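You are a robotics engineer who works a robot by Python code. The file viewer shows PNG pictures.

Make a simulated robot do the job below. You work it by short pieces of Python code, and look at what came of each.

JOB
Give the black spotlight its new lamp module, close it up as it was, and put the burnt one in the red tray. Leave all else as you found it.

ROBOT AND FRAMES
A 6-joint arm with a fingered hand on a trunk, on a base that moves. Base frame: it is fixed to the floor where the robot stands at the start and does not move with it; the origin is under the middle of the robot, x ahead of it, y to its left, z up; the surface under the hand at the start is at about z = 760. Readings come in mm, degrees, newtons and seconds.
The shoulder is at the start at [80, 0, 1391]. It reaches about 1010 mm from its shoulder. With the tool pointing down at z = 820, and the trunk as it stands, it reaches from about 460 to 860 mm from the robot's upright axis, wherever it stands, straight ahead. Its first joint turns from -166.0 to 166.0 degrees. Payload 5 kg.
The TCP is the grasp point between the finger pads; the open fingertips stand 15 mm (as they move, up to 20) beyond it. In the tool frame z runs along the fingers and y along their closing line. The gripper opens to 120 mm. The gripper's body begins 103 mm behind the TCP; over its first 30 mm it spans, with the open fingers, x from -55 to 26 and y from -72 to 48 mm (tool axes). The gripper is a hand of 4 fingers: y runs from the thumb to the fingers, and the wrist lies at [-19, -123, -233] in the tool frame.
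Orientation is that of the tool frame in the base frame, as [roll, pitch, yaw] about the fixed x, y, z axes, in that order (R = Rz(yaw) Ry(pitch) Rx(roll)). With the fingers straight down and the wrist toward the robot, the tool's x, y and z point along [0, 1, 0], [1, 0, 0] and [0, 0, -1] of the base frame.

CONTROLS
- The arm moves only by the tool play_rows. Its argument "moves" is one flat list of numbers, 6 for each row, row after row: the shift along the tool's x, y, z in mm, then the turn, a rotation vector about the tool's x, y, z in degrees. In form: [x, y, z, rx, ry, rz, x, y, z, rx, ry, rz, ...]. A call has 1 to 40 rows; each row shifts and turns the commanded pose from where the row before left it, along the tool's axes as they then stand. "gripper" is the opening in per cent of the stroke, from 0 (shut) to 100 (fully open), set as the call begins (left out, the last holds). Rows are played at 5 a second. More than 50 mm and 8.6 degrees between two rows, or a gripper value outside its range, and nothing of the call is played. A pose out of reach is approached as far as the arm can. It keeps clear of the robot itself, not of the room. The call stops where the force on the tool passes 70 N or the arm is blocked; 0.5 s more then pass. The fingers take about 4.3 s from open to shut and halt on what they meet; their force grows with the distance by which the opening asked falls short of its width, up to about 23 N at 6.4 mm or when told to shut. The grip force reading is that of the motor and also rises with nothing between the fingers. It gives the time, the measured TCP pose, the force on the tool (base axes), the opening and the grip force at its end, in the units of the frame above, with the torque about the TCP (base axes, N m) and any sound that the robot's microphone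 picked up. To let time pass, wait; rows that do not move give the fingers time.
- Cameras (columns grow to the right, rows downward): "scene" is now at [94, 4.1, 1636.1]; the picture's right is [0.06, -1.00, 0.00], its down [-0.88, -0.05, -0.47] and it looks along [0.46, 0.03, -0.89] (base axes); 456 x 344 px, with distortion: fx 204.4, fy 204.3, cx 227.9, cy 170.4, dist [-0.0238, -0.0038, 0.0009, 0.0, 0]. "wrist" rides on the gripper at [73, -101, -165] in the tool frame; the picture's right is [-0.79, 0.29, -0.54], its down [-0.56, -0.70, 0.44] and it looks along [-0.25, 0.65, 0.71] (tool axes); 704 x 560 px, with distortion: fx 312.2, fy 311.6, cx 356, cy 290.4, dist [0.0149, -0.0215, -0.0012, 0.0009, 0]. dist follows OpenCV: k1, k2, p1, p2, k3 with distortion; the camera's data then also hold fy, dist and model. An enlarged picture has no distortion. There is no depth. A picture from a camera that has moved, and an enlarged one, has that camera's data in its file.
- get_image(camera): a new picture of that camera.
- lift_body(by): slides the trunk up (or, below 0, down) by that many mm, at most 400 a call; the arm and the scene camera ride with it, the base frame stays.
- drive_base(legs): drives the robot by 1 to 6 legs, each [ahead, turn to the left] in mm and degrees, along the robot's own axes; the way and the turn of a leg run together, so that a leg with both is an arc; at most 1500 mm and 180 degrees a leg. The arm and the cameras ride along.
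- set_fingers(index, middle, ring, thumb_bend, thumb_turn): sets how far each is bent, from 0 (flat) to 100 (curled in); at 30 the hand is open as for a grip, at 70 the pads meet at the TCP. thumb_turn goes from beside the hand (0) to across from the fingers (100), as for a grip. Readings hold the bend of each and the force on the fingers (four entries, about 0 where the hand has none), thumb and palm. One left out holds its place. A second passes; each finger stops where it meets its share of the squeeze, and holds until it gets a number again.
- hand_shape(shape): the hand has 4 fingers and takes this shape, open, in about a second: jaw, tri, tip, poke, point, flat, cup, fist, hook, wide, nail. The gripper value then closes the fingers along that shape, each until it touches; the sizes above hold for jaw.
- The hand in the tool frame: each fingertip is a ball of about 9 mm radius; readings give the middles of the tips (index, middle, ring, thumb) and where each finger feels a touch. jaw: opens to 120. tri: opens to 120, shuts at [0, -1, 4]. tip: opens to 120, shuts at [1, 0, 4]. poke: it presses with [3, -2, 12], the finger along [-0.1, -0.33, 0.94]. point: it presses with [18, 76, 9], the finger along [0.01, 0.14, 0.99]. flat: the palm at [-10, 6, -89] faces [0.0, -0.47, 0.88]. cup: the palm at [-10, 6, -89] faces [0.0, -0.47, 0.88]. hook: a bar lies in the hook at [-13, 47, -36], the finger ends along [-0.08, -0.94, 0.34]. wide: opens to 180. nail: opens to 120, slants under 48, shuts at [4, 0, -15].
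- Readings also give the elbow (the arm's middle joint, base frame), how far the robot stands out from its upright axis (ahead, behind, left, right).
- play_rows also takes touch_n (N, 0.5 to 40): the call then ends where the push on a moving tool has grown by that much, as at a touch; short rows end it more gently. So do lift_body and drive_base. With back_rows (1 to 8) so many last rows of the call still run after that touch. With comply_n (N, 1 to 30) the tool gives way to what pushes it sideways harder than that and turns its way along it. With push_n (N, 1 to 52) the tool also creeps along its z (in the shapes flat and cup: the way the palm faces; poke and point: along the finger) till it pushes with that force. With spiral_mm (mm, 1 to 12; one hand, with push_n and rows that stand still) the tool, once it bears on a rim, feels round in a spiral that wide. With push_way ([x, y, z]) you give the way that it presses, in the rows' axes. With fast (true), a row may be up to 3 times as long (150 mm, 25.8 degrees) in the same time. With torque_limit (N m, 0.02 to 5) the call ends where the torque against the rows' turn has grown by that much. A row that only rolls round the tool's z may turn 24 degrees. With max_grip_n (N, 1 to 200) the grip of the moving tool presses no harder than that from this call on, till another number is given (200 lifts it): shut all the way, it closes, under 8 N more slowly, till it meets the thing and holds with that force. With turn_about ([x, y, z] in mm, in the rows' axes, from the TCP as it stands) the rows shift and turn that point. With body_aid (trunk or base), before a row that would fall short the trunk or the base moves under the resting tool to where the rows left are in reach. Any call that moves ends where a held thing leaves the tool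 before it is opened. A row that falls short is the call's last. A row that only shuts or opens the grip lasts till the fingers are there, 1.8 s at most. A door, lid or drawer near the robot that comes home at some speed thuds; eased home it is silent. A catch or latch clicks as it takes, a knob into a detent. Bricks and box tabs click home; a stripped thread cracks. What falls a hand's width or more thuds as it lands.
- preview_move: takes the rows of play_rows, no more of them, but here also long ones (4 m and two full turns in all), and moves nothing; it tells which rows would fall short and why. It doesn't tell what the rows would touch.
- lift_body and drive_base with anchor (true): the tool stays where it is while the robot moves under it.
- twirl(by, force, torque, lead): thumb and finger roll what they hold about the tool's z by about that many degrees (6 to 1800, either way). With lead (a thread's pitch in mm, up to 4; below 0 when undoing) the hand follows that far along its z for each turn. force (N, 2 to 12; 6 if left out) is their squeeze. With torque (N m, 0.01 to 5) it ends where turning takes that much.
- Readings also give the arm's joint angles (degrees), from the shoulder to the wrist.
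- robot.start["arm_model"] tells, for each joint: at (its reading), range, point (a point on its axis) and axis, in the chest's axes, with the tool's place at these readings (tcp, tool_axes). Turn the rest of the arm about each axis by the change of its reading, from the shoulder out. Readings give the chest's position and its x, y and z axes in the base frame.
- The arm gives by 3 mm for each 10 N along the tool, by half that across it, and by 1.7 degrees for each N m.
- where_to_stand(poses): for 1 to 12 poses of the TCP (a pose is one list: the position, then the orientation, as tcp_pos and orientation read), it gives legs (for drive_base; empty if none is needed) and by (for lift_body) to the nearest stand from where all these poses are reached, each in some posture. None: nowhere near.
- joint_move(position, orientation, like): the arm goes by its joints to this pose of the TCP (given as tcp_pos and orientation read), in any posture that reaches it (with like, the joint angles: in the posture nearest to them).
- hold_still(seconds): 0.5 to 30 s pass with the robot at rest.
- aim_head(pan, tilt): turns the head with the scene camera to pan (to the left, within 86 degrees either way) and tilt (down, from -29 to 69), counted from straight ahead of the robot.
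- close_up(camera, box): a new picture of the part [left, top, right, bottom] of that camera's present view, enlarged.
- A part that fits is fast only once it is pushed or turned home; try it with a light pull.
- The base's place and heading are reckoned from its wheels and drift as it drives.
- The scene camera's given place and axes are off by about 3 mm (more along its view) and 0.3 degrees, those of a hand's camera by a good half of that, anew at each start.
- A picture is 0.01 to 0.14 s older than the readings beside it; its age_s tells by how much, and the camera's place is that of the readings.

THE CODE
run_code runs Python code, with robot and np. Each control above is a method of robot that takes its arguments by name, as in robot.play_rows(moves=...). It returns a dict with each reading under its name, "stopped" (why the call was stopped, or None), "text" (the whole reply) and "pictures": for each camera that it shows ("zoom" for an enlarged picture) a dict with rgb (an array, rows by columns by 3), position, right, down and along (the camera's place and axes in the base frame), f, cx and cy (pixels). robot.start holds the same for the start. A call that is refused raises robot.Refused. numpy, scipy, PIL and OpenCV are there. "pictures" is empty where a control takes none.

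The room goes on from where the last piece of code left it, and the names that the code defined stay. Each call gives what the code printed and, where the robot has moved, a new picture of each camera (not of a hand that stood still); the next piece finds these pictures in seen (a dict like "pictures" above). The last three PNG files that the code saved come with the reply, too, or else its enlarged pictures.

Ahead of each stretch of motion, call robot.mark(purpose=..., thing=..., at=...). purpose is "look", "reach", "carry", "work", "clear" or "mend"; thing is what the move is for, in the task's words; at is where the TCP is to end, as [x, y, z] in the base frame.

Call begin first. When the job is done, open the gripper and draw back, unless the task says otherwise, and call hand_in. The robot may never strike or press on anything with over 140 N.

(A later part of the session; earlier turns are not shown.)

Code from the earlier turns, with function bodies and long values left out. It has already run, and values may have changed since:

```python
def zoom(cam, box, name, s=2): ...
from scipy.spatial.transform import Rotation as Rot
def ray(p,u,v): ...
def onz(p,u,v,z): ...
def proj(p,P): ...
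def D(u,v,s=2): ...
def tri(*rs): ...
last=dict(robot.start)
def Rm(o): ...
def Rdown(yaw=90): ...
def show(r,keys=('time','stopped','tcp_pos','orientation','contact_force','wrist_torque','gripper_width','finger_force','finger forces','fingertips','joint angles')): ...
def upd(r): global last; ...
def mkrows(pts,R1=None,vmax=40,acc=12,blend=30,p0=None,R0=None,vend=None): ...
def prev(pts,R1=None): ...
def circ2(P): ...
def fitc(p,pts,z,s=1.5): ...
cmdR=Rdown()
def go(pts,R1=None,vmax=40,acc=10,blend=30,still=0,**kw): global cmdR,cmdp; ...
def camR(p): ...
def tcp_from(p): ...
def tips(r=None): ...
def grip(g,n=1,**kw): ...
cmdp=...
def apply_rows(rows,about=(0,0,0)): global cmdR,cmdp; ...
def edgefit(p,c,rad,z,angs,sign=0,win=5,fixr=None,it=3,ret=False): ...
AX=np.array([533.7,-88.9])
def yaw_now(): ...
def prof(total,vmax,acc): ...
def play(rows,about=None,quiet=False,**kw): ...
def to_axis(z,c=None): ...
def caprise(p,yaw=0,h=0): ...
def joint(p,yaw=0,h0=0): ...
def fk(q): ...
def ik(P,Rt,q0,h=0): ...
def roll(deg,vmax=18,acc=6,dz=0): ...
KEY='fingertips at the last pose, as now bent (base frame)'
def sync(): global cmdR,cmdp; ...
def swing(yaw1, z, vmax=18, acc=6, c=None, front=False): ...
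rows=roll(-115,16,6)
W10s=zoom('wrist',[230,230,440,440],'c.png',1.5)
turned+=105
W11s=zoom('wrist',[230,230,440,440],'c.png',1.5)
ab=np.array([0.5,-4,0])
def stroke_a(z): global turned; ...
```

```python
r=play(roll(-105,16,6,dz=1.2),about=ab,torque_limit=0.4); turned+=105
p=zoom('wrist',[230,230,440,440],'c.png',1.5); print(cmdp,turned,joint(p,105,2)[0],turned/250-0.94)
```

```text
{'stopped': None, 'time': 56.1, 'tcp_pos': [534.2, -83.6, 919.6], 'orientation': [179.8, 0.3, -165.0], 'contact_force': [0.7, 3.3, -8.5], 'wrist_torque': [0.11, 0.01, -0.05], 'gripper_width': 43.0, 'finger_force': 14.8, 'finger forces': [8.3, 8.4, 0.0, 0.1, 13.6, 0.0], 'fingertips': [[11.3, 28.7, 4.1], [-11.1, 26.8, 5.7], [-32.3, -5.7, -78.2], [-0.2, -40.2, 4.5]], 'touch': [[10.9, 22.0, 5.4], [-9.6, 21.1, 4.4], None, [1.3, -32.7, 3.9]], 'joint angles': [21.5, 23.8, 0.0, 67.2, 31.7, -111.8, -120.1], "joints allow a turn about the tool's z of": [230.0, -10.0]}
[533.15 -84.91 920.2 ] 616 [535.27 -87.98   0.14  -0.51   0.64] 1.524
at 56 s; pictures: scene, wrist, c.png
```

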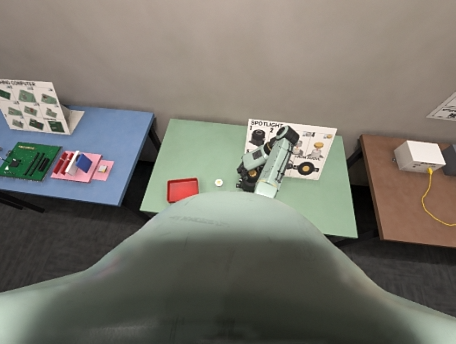

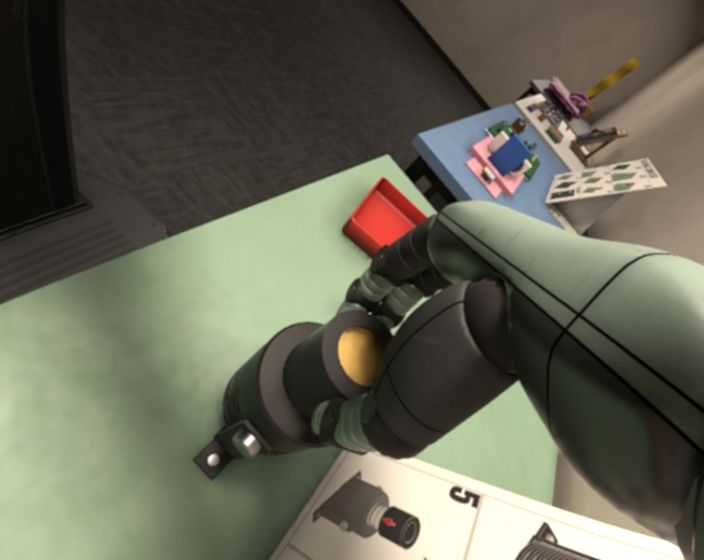

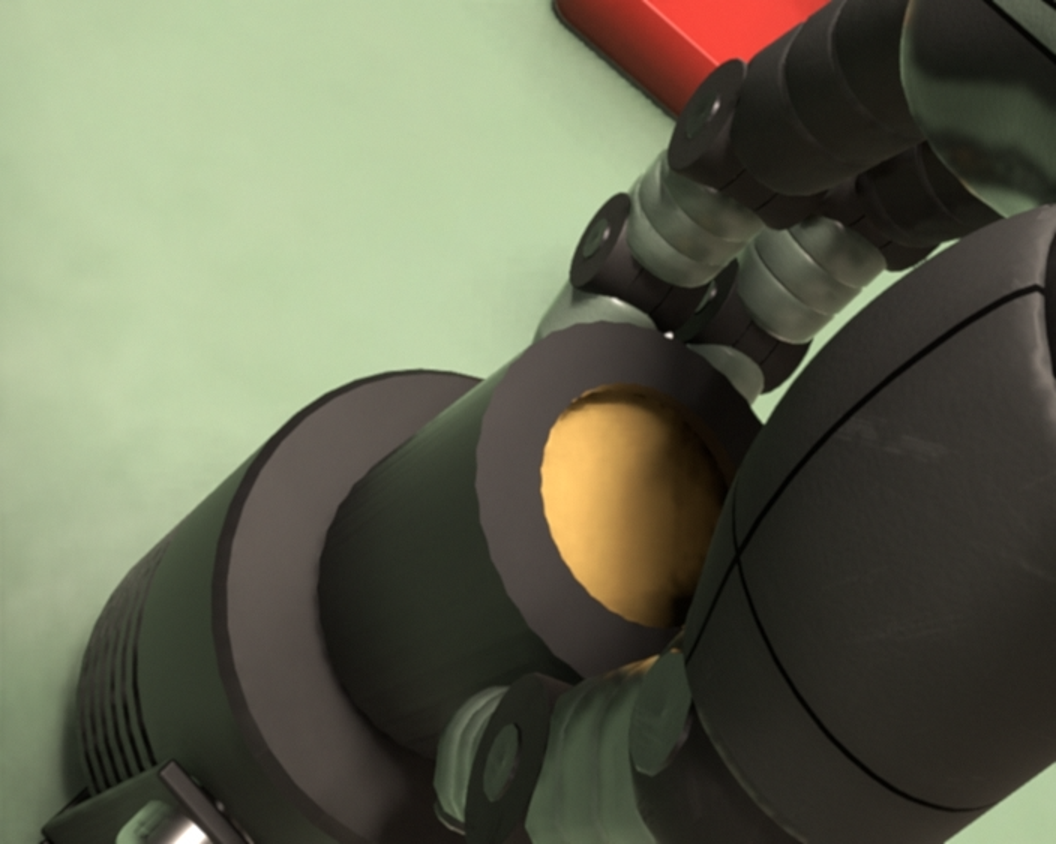

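```python
r,j=stroke_a(916)
if r['contact_force'][2]<-3.5 and not r['stopped']:
    r=play(roll(-105,16,6,dz=0.9),about=ab,torque_limit=0.4); turned+=105
    p=zoom('wrist',[230,230,440,440],'b.png',1.5); print(cmdp,turned,joint(p,105,2)[0],turned/250-0.94)
```

```text
{'stopped': None, 'time': 64.4, 'tcp_pos': [531.8, -92.3, 916.3], 'orientation': [179.9, 0.2, -25.0], 'contact_force': [-0.2, -0.4, -0.8], 'mean force': [-0.28, -0.34, -0.02], 'wrist_torque': [-0.01, 0.05, -0.01], 'gripper_width': 45.6, 'finger_force': 15.0, 'finger forces': [6.6, 8.3, 0.1, 0.0, 15.0, 0.0], 'fingertips': [[12.5, 28.3, 4.4], [-10.9, 27.6, 5.2], [-32.6, -7.7, -71.1], [0.3, -40.4, 3.6]], 'touch': [[8.8, 22.5, 5.4], [-10.8, 21.9, 5.2], None, [-0.6, -32.8, 3.4]], 'joint angles': [-3.3, 15.4, 0.0, 79.6, -34.6, -110.8, 110.2], "joints allow a turn about the tool's z of": [10.0, -230.0]}
{'stopped': None, 'time': 66.8, 'tcp_pos': [538.2, -88.5, 917.8], 'orientation': [179.6, 0.5, 90.0], 'contact_force': [2.5, 3.0, -6.2], 'wrist_torque': [0.0, 0.0, -0.03], 'gripper_width': 44.0, 'finger_force': 15.1, 'finger forces': [7.5, 8.1, 0.1, 0.0, 14.0, 0.0], 'fingertips': [[12.5, 28.3, 4.4], [-11.1, 28.5, 4.3], [-32.6, -4.1, -77.1], [1.2, -40.0, 3.9]], 'touch': [[8.9, 21.4, 5.1], [-11.2, 22.1, 4.3], None, [0.0, -33.0, 3.9]], 'joint angles': [17.7, -4.2, 0.0, 103.9, 11.4, -64.0, -19.6], "joints allow a turn about the tool's z of": [120.0, -120.0]}
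[537.7 -89.4 919. ] 731 [533.66 -90.76  -0.51   1.76   1.55] expected 2.1058333333333334
{'stopped': None, 'time': 68.9, 'tcp_pos': [532.9, -83.7, 918.2], 'orientation': [179.8, 0.3, -165.1], 'contact_force': [-2.3, 0.9, -4.0], 'wrist_torque': [0.13, 0.01, -0.05], 'gripper_width': 43.3, 'finger_force': 15.2, 'finger forces': [7.2, 8.9, 0.2, 0.1, 14.7, 0.1], 'fingertips': [[12.5, 28.3, 4.4], [-12.3, 28.6, 4.8], [-32.6, -4.1, -77.1], [0.8, -39.7, 3.8]], 'touch': [[8.7, 21.9, 5.1], [-10.7, 22.3, 4.4], None, [-1.5, -32.3, 3.8]], 'joint angles': [21.6, 23.6, 0.0, 67.6, 31.7, -111.7, -120.0], "joints allow a turn about the tool's z of": [230.0, -10.0]}
[533.15 -84.91 919.9 ] 836 [536.3  -87.    -0.66  -0.08   2.  ] 2.404
at 69 s; pictures: scene, wrist, c.png, b.png
```

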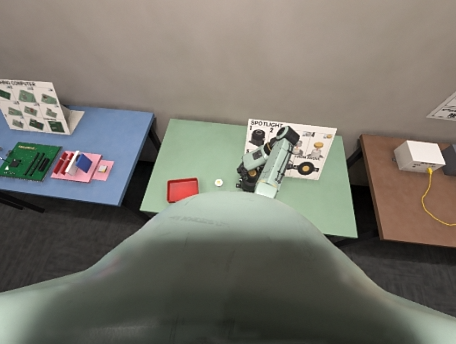

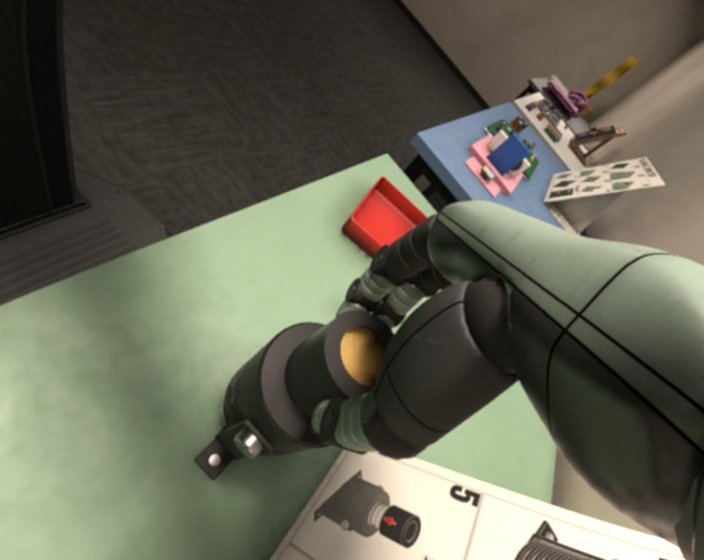

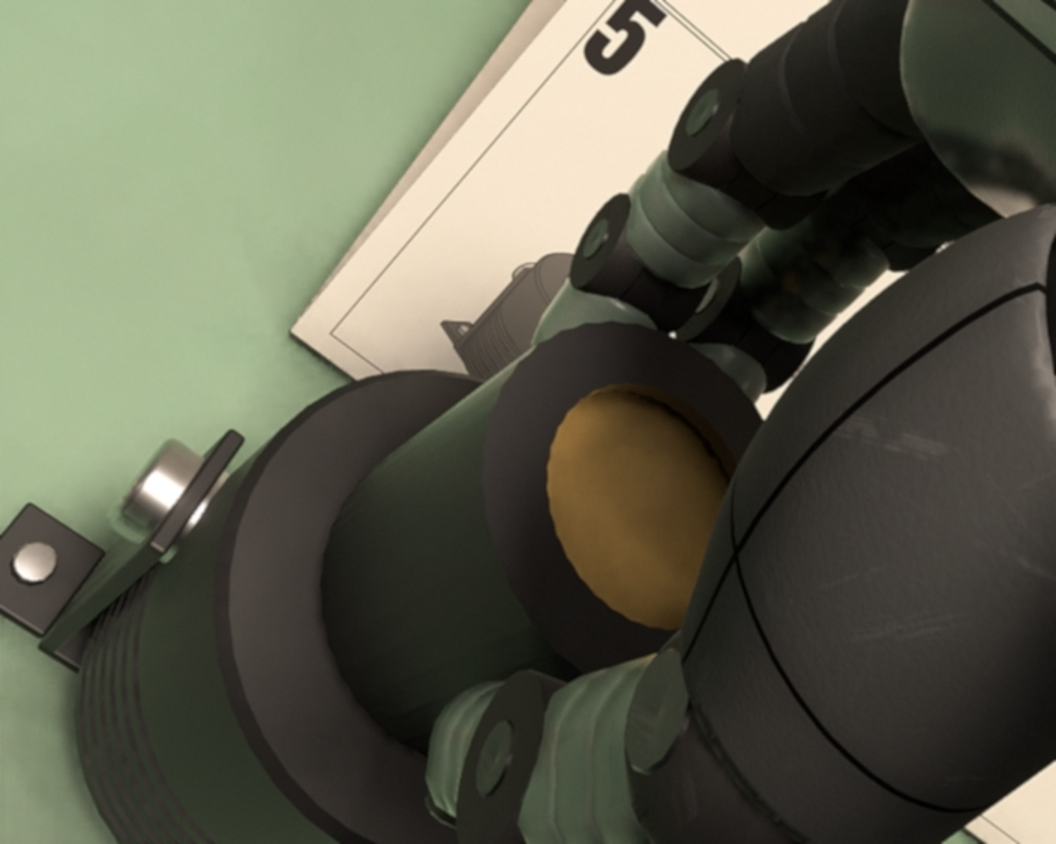

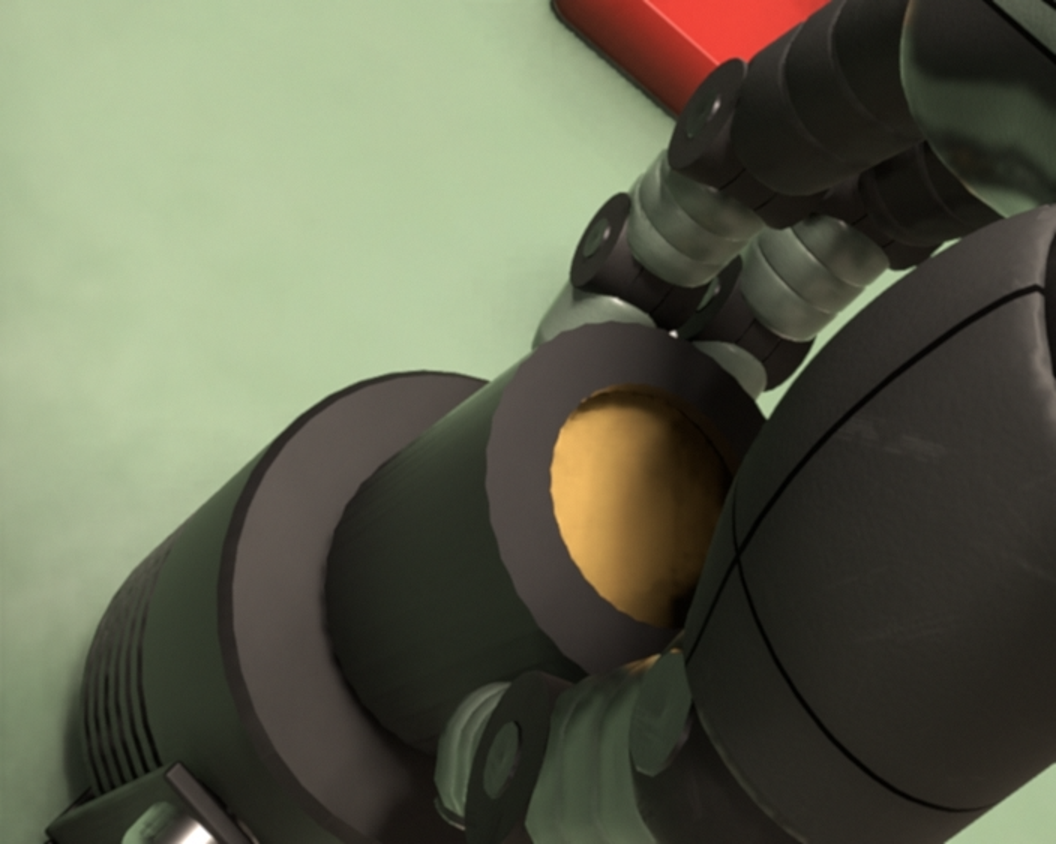

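```python
r,j=stroke_a(916.5)
if r['contact_force'][2]<-3.5 and not r['stopped']:
    r=play(roll(-105,16,6,dz=1.1),about=ab,torque_limit=0.4); turned+=105
    p=zoom('wrist',[230,230,440,440],'b.png',1.5); print(cmdp,turned,joint(p,105,3)[0],turned/240-1.6)
```

```text
{'stopped': None, 'time': 77.1, 'tcp_pos': [532.3, -91.5, 917.0], 'orientation': [179.9, -0.2, -25.1], 'contact_force': [0.6, -0.6, -0.1], 'mean force': [0.02, -0.01, -0.13], 'wrist_torque': [0.03, -0.02, -0.02], 'gripper_width': 46.6, 'finger_force': 15.4, 'finger forces': [7.0, 7.6, 0.0, 0.0, 14.7, 0.0], 'fingertips': [[10.9, 30.3, 4.9], [-10.7, 29.1, 4.5], [-33.1, -8.3, -73.0], [0.5, -38.9, 4.2]], 'touch': [[9.3, 24.1, 5.3], [-7.9, 23.1, 4.6], None, [-0.5, -31.9, 4.6]], 'joint angles': [-3.4, 15.2, 0.0, 79.9, -34.6, -110.7, 110.5], "joints allow a turn about the tool's z of": [10.0, -230.0]}
{'stopped': None, 'time': 79.4, 'tcp_pos': [537.6, -88.4, 917.0], 'orientation': [179.9, 0.1, 89.9], 'contact_force': [-0.2, -1.2, -7.3], 'wrist_torque': [0.01, -0.03, -0.04], 'gripper_width': 45.9, 'finger_force': 15.0, 'finger forces': [6.8, 7.8, 0.1, 0.0, 14.1, 0.0], 'fingertips': [[10.7, 31.0, 5.3], [-10.7, 29.1, 4.5], [-33.3, -5.0, -77.4], [0.7, -38.7, 3.8]], 'touch': [[8.4, 23.9, 5.0], [-7.8, 23.2, 4.9], None, [0.5, -32.3, 3.7]], 'joint angles': [17.8, -4.2, 0.0, 103.9, 11.5, -64.5, -19.2], "joints allow a turn about the tool's z of": [120.0, -110.0]}
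[537.7 -89.4 919.5] 951 [534.82 -90.56   0.63   1.09   2.35] expected 3.0225
{'stopped': None, 'time': 81.5, 'tcp_pos': [533.3, -84.4, 918.8], 'orientation': [-179.9, 0.3, -165.1], 'contact_force': [-3.0, 0.0, -8.6], 'wrist_torque': [0.11, 0.03, 0.02], 'gripper_width': 45.7, 'finger_force': 15.1, 'finger forces': [7.4, 7.2, 0.0, 0.0, 13.3, 0.0], 'fingertips': [[12.1, 30.0, 4.9], [-10.7, 29.1, 4.5], [-33.3, -5.0, -77.4], [-0.2, -38.5, 4.5]], 'touch': [[8.5, 23.8, 5.0], [-8.0, 23.7, 4.9], None, [0.6, -30.7, 4.1]], 'joint angles': [21.5, 23.7, 0.0, 67.5, 31.5, -111.8, -120.1], "joints allow a turn about the tool's z of": [230.0, -10.0]}
[533.15 -84.91 920.6 ] 1056 [535.39 -87.21   0.1    0.15   2.83] 2.8000000000000003
at 81 s; pictures: scene, wrist, c.png, b.png
```

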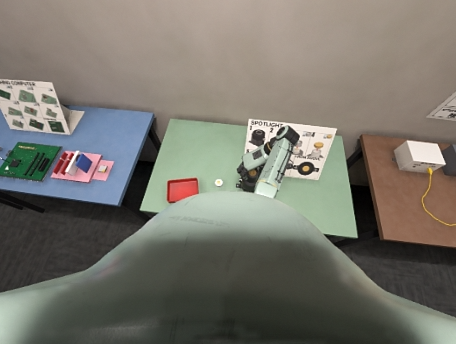

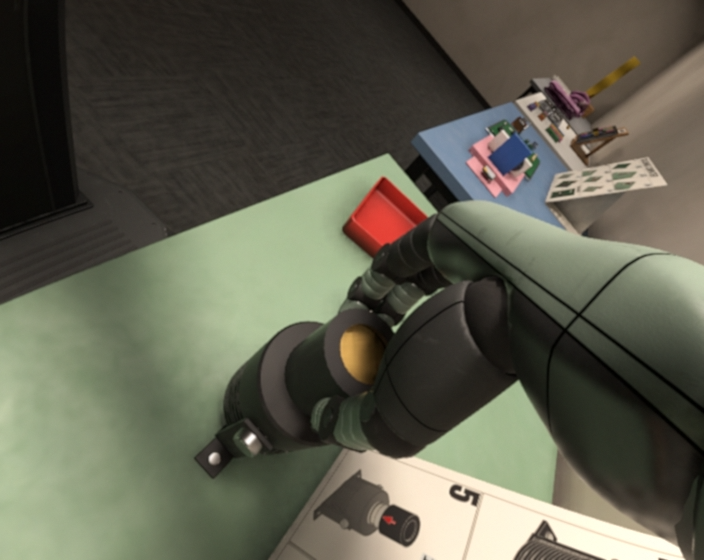

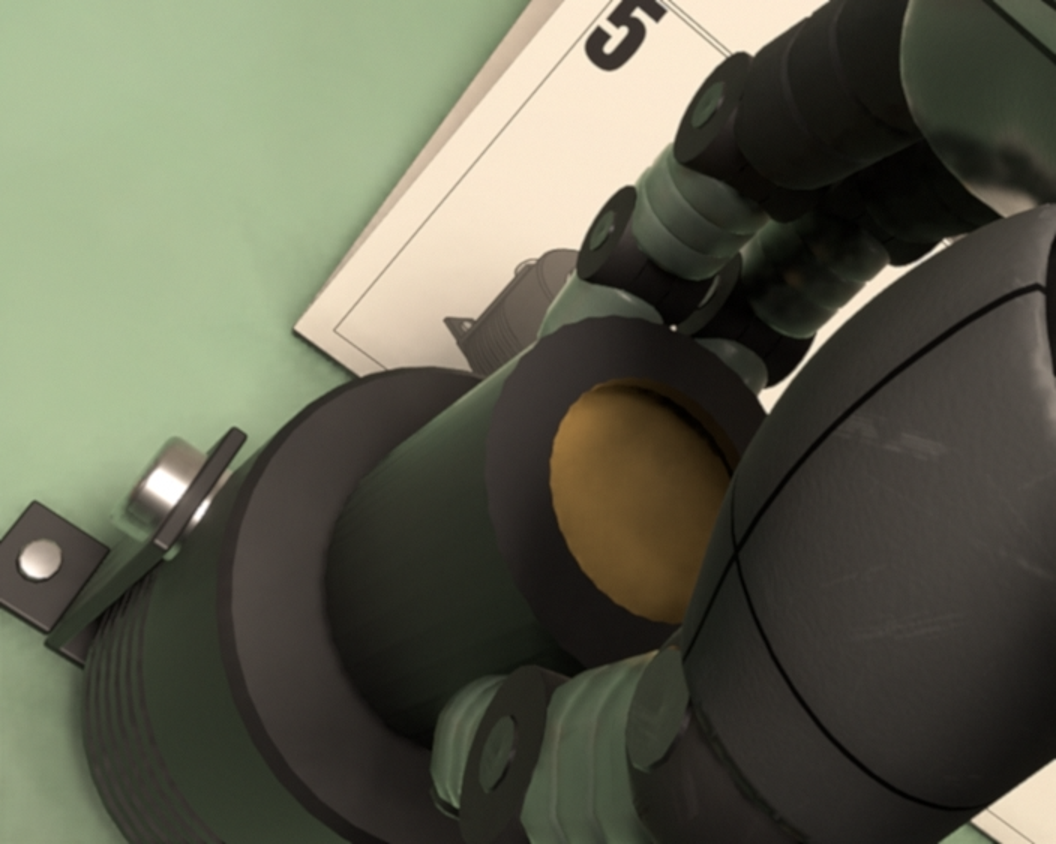

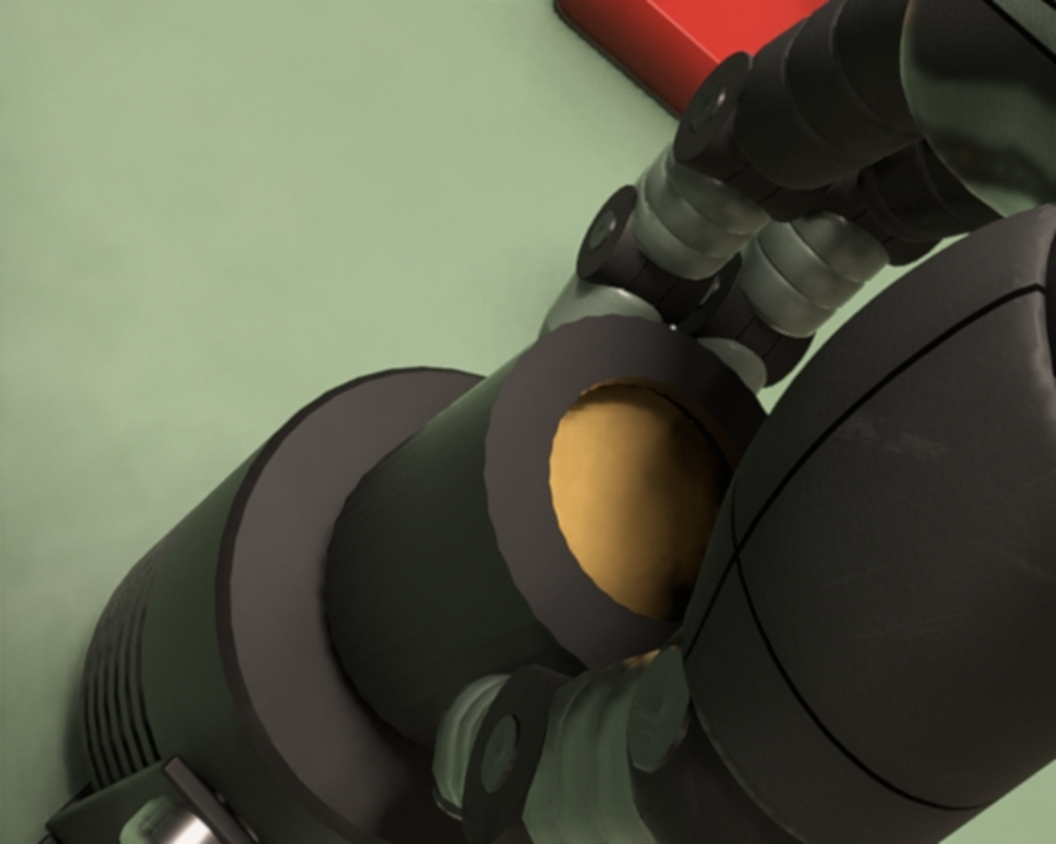

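```python
r,j=stroke_a(917)
if r['contact_force'][2]<-3.5 and not r['stopped']:
    r=play(roll(-105,16,6,dz=1.0),about=ab,torque_limit=0.4); turned+=105
    p=zoom('wrist',[230,230,440,440],'b.png',1.5); print(cmdp,turned,joint(p,105,4)[0],turned/240-1.6)
```

```text
{'stopped': None, 'time': 89.4, 'tcp_pos': [531.4, -92.5, 916.8], 'orientation': [180.0, 0.1, -25.0], 'contact_force': [-1.6, -1.8, 0.7], 'mean force': [-0.42, -0.55, 0.06], 'wrist_torque': [0.02, -0.01, 0.01], 'gripper_width': 44.9, 'finger_force': 15.4, 'finger forces': [7.9, 8.6, 0.0, 0.1, 15.1, 0.1], 'fingertips': [[12.1, 26.8, 5.0], [-12.1, 27.1, 4.9], [-33.1, -8.4, -71.5], [0.6, -41.3, 3.9]], 'touch': [[11.2, 20.6, 5.9], [-10.6, 20.7, 5.0], None, [0.6, -33.6, 4.4]], 'joint angles': [-3.2, 15.3, 0.0, 79.9, -34.6, -111.0, 110.1], "joints allow a turn about the tool's z of": [10.0, -230.0]}
{'stopped': None, 'time': 91.8, 'tcp_pos': [537.7, -90.6, 919.4], 'orientation': [179.9, 0.1, 90.1], 'contact_force': [1.4, 0.0, -2.6], 'wrist_torque': [0.01, -0.07, 0.02], 'gripper_width': 44.2, 'finger_force': 14.5, 'finger forces': [8.5, 8.7, 0.0, 0.1, 15.1, 0.0], 'fingertips': [[12.1, 26.8, 5.0], [-10.8, 25.7, 4.4], [-32.2, -4.8, -78.5], [1.4, -41.2, 3.7]], 'touch': [[11.6, 20.9, 4.7], [-9.6, 19.9, 6.0], None, [1.6, -33.7, 3.0]], 'joint angles': [18.0, -4.0, 0.0, 104.1, 11.8, -64.8, -19.8], "joints allow a turn about the tool's z of": [120.0, -110.0]}
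[537.7 -89.4 920. ] 1171 [531.03 -90.39   9.69  -0.04  -2.23] expected 3.9391666666666665
at 92 s; pictures: scene, wrist, c.png
```

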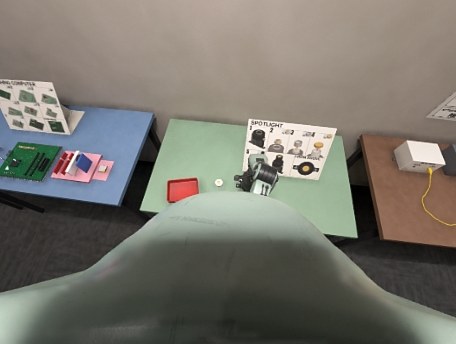

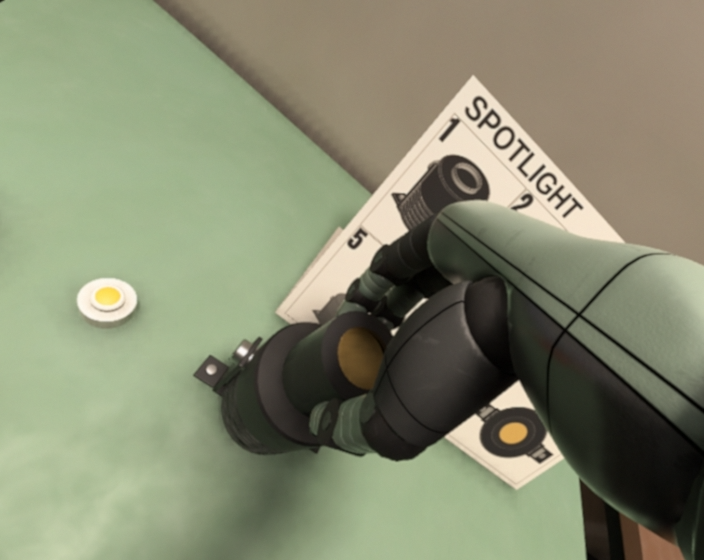

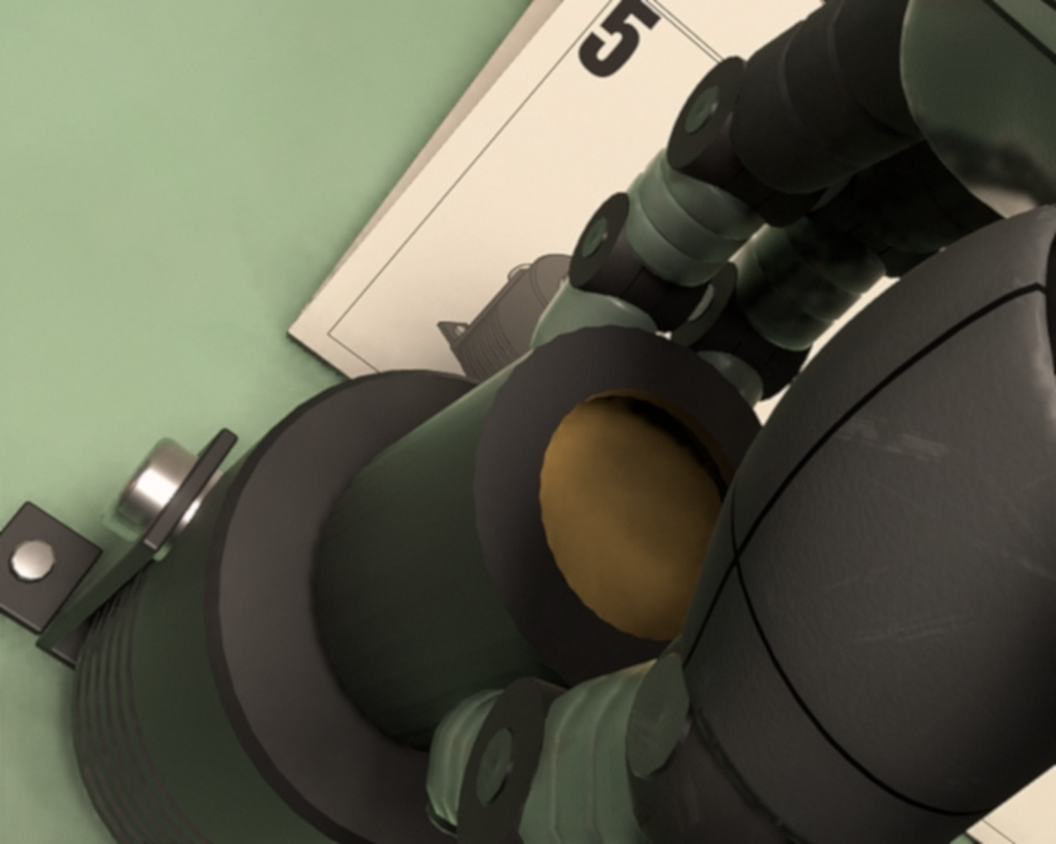

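```python
Wfree=zoom('wrist',[230,230,440,440],'a.png',1.5); capfree=dict(last); capfreecmd=cmdp.copy()
robot.mark(purpose='carry',thing='black sleeve of the spotlight',at=[525,-235,803])
r=go([[537.7,-89.4,934]],vmax=5,acc=2.5,touch_n=7)
if r['stopped']: sync()
p=zoom('wrist',[230,230,440,440],'a.png',1.5)
```

```text
{'time': 93.1, 'stopped': None, 'tcp_pos': [538.7, -89.8, 934.9], 'orientation': [-180.0, 0.1, 90.0], 'contact_force': [0.8, 0.7, 0.0], 'wrist_torque': [0.0, -0.03, -0.02], 'gripper_width': 43.8, 'finger_force': 15.0, 'finger forces': [7.8, 8.9, 0.1, 0.0, 15.7, 0.0], 'fingertips': [[12.1, 26.8, 5.0], [-10.8, 25.7, 4.4], [-32.2, -4.8, -78.5], [0.3, -40.9, 3.6]], 'joint angles': [17.8, -3.7, 0.0, 106.2, 11.3, -67.2, -18.9]}
touch [[10.8, 21.2, 5.1], [-8.8, 19.9, 5.6], None, [0.9, -33.9, 2.6]]
at 93 s; pictures: scene, wrist, a.png
```

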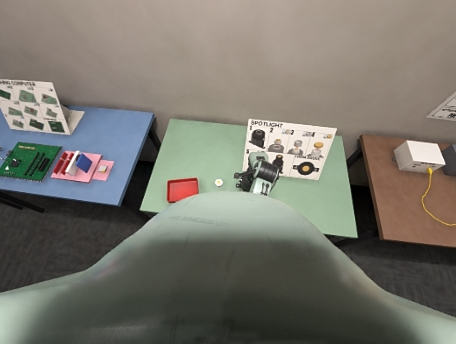

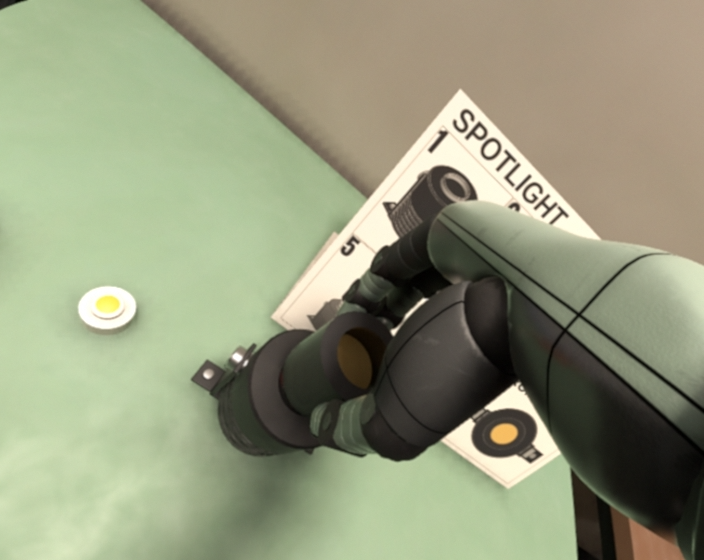

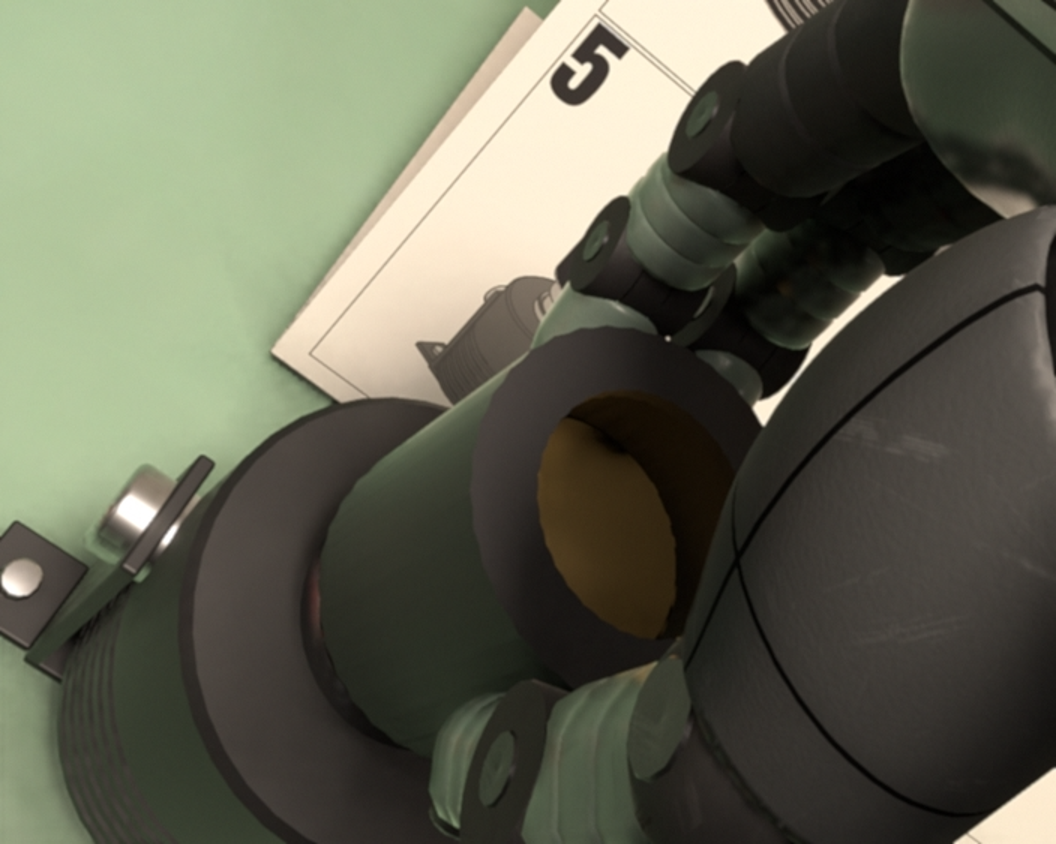

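```python
r=go([[538,-89.4,987]],vmax=9,acc=3)
Wc1=zoom('wrist',[200,280,410,480],'a.png',1.5)
```

```text
{'time': 94.9, 'stopped': None, 'tcp_pos': [538.1, -89.3, 987.8], 'orientation': [-180.0, 0.1, 90.0], 'contact_force': [-0.7, -0.2, 0.2], 'wrist_torque': [0.01, 0.05, -0.03], 'gripper_width': 43.8, 'finger_force': 15.2, 'finger forces': [7.8, 8.9, 0.0, 0.1, 15.5, 0.0], 'fingertips': [[12.1, 26.8, 5.0], [-10.8, 25.7, 4.4], [-32.2, -4.8, -78.5], [0.3, -40.9, 3.6]], 'joint angles': [17.8, -2.3, 0.0, 113.9, 10.8, -76.2, -17.1]}
touch [[10.1, 21.2, 5.8], [-9.2, 19.5, 5.0], None, [1.2, -34.2, 3.4]]
at 95 s; pictures: scene, wrist, a.png
```

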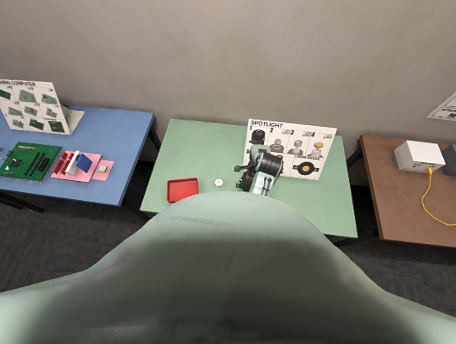

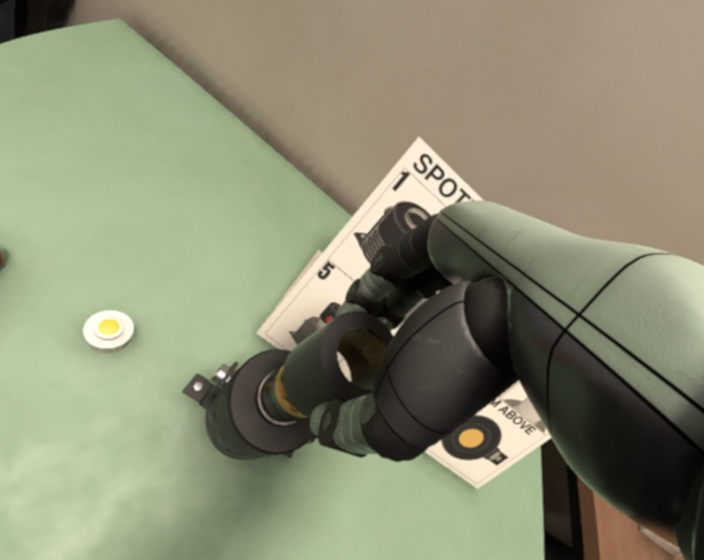

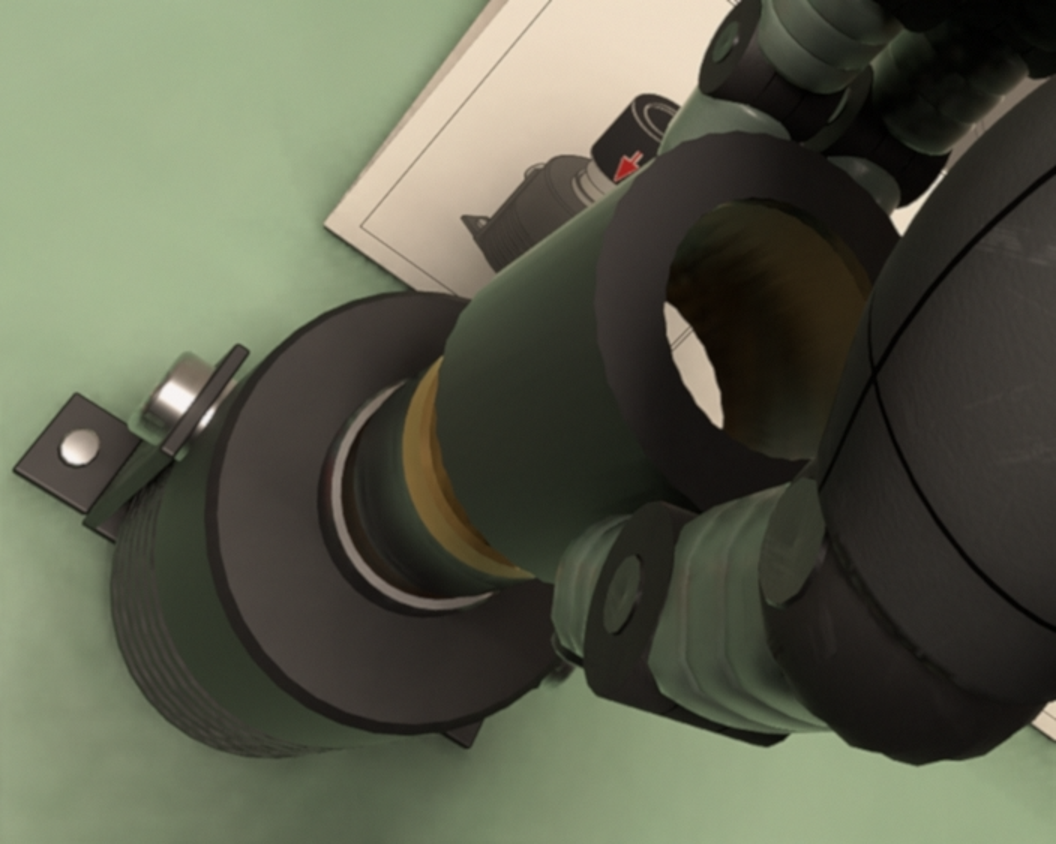

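```python
r=go([[520,-235,987],[520,-235,812]],vmax=42,acc=10,blend=70)
r=go([[520,-235,796]],vmax=2.5,acc=2.5,touch_n=3)
if r['stopped']: sync()
Wc2=zoom('wrist',[230,230,440,440],'a.png',1.5)
uv=proj(seen['scene'],[534,-86,890])[0]
S1=zoom('scene',[int(uv[0]-20),int(uv[1]-15),int(uv[0]+20),int(uv[1]+15)],'b.png')
```

```text
{'time': 97.6, 'stopped': None, 'tcp_pos': [522.0, -233.7, 812.7], 'orientation': [180.0, 0.1, 89.9], 'contact_force': [0.0, 0.8, 0.1], 'wrist_torque': [0.0, 0.0, 0.0], 'gripper_width': 43.8, 'finger_force': 14.8, 'finger forces': [7.8, 9.0, 0.0, 0.0, 15.7, 0.0], 'fingertips': [[12.1, 26.8, 5.0], [-10.8, 25.7, 4.4], [-32.2, -4.8, -78.5], [0.3, -40.9, 3.6]], 'joint angles': [38.4, 5.5, 0.0, 75.2, 27.6, -53.4, -49.7]}
touch [[10.1, 21.7, 5.3], [-8.4, 20.4, 4.8], None, [1.1, -34.0, 2.6]]
{'time': 99.6, 'stopped': "stopped in row 7: the force on the tool changed by as much as was asked; the commanded pose now lies on the row's line, as far along as the tool got", 'tcp_pos': [519.7, -234.5, 800.5], 'orientation': [-179.7, 0.2, 89.9], 'contact_force': [0.0, 0.3, 0.1], 'wrist_torque': [-0.01, 0.05, 0.01], 'gripper_width': 43.8, 'finger_force': 15.4, 'finger forces': [7.8, 8.6, 0.1, 0.0, 15.6, 0.0], 'fingertips': [[12.1, 26.8, 5.0], [-10.8, 25.7, 4.4], [-32.2, -4.8, -78.5], [0.2, -40.6, 2.8]], 'joint angles': [38.6, 6.1, 0.0, 72.3, 28.3, -51.5, -51.1]}
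STOPPED - resync cmd
touch [[10.1, 20.6, 5.1], [-9.3, 19.8, 5.1], None, [1.2, -33.9, 3.8]]
cmd [ 519.91 -234.94  798.86] [-179.99    0.     89.82]
at 100 s; pictures: scene, wrist, a.png, b.png
```

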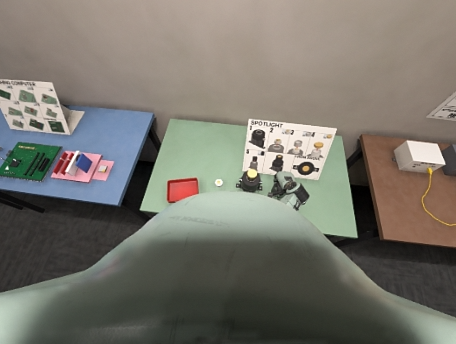

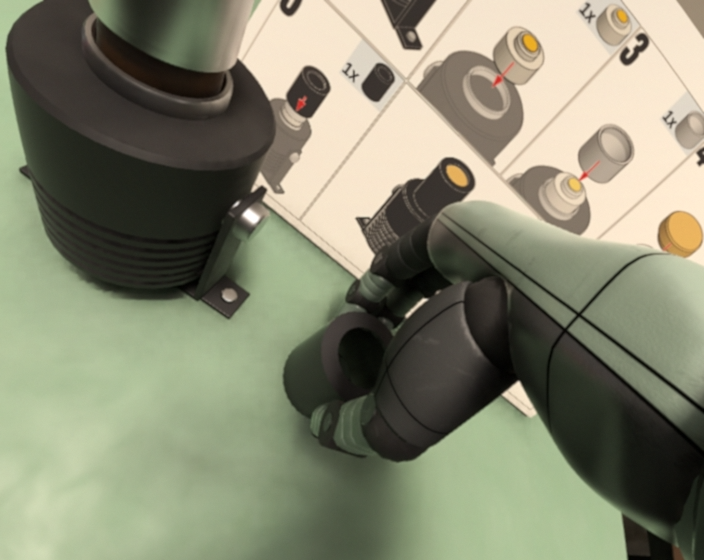

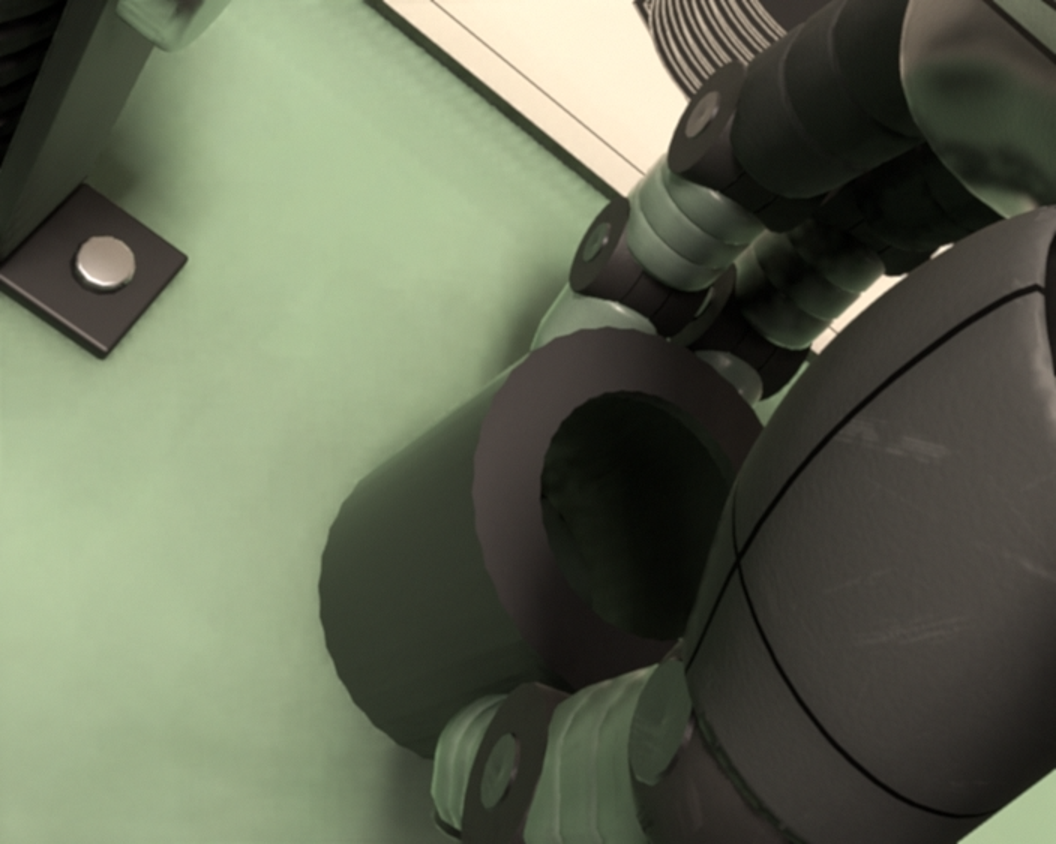

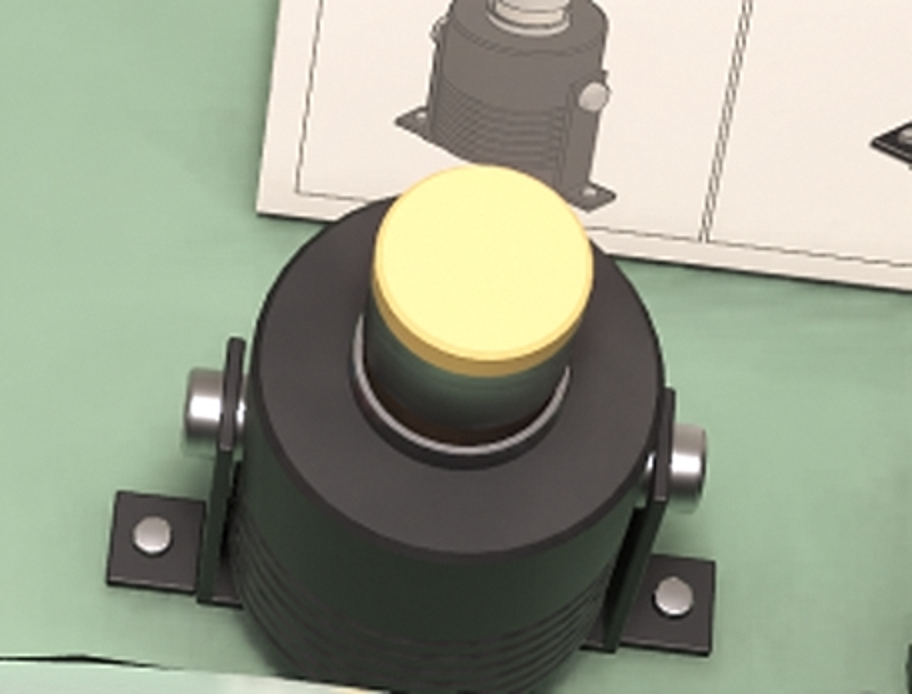

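```python
Wside0=zoom('wrist',[0,0,290,230],'a.png',1.5)
capdown=cmdp.copy()
robot.mark(purpose='clear',thing='black sleeve of the spotlight',at=[520,-235,865])
r=play([0]*6,gripper=61)
Wc3=zoom('wrist',[230,230,440,440],'c.png',1.5)
r=go([[520,-235,865]],Rdown(),vmax=25,acc=8)
uv=proj(robot.get_image(camera='wrist')['pictures']['wrist'],[534,-89,895])[0]; print(uv)
Wside1=zoom('wrist',[int(uv[0]-125),max(0,int(uv[1]-100)),int(uv[0]+125),max(0,int(uv[1]-100))+200],'b.png',1.5)
```

```text
{'stopped': None, 'time': 101.3, 'tcp_pos': [519.7, -234.5, 800.3], 'orientation': [-179.8, 0.2, 90.0], 'contact_force': [-0.9, -0.1, -0.9], 'mean force': [0.09, -0.11, 0.13], 'wrist_torque': [-0.01, 0.0, 0.03], 'gripper_width': 74.0, 'finger_force': 0.1, 'finger forces': [0.0, 0.0, 0.0, 0.0, 0.0, 0.0], 'fingertips': [[11.9, 46.0, 3.8], [-11.7, 46.2, 4.8], [-33.2, -8.9, -65.4], [-0.2, -48.8, 2.6]], 'joint angles': [38.6, 6.0, 0.0, 72.3, 28.5, -51.4, -51.3], "joints allow a turn about the tool's z of": [140.0, -70.0]}
{'time': 102.8, 'stopped': None, 'tcp_pos': [518.8, -234.6, 865.3], 'orientation': [179.9, 0.2, 89.8], 'contact_force': [-0.2, 0.7, 0.7], 'wrist_torque': [0.03, 0.0, -0.01], 'gripper_width': 72.9, 'finger_force': 0.1, 'finger forces': [0.0, 0.1, 0.0, 0.0, 0.0, 0.0], 'fingertips': [[11.9, 46.0, 3.8], [-11.7, 46.2, 4.8], [-33.3, -7.8, -65.4], [-0.2, -47.8, 2.8]], 'joint angles': [38.6, 3.8, 0.0, 86.2, 25.0, -61.9, -45.0]}
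[158.22 161.11]
at 103 s; pictures: scene, wrist, a.png, c.png, b.png
```

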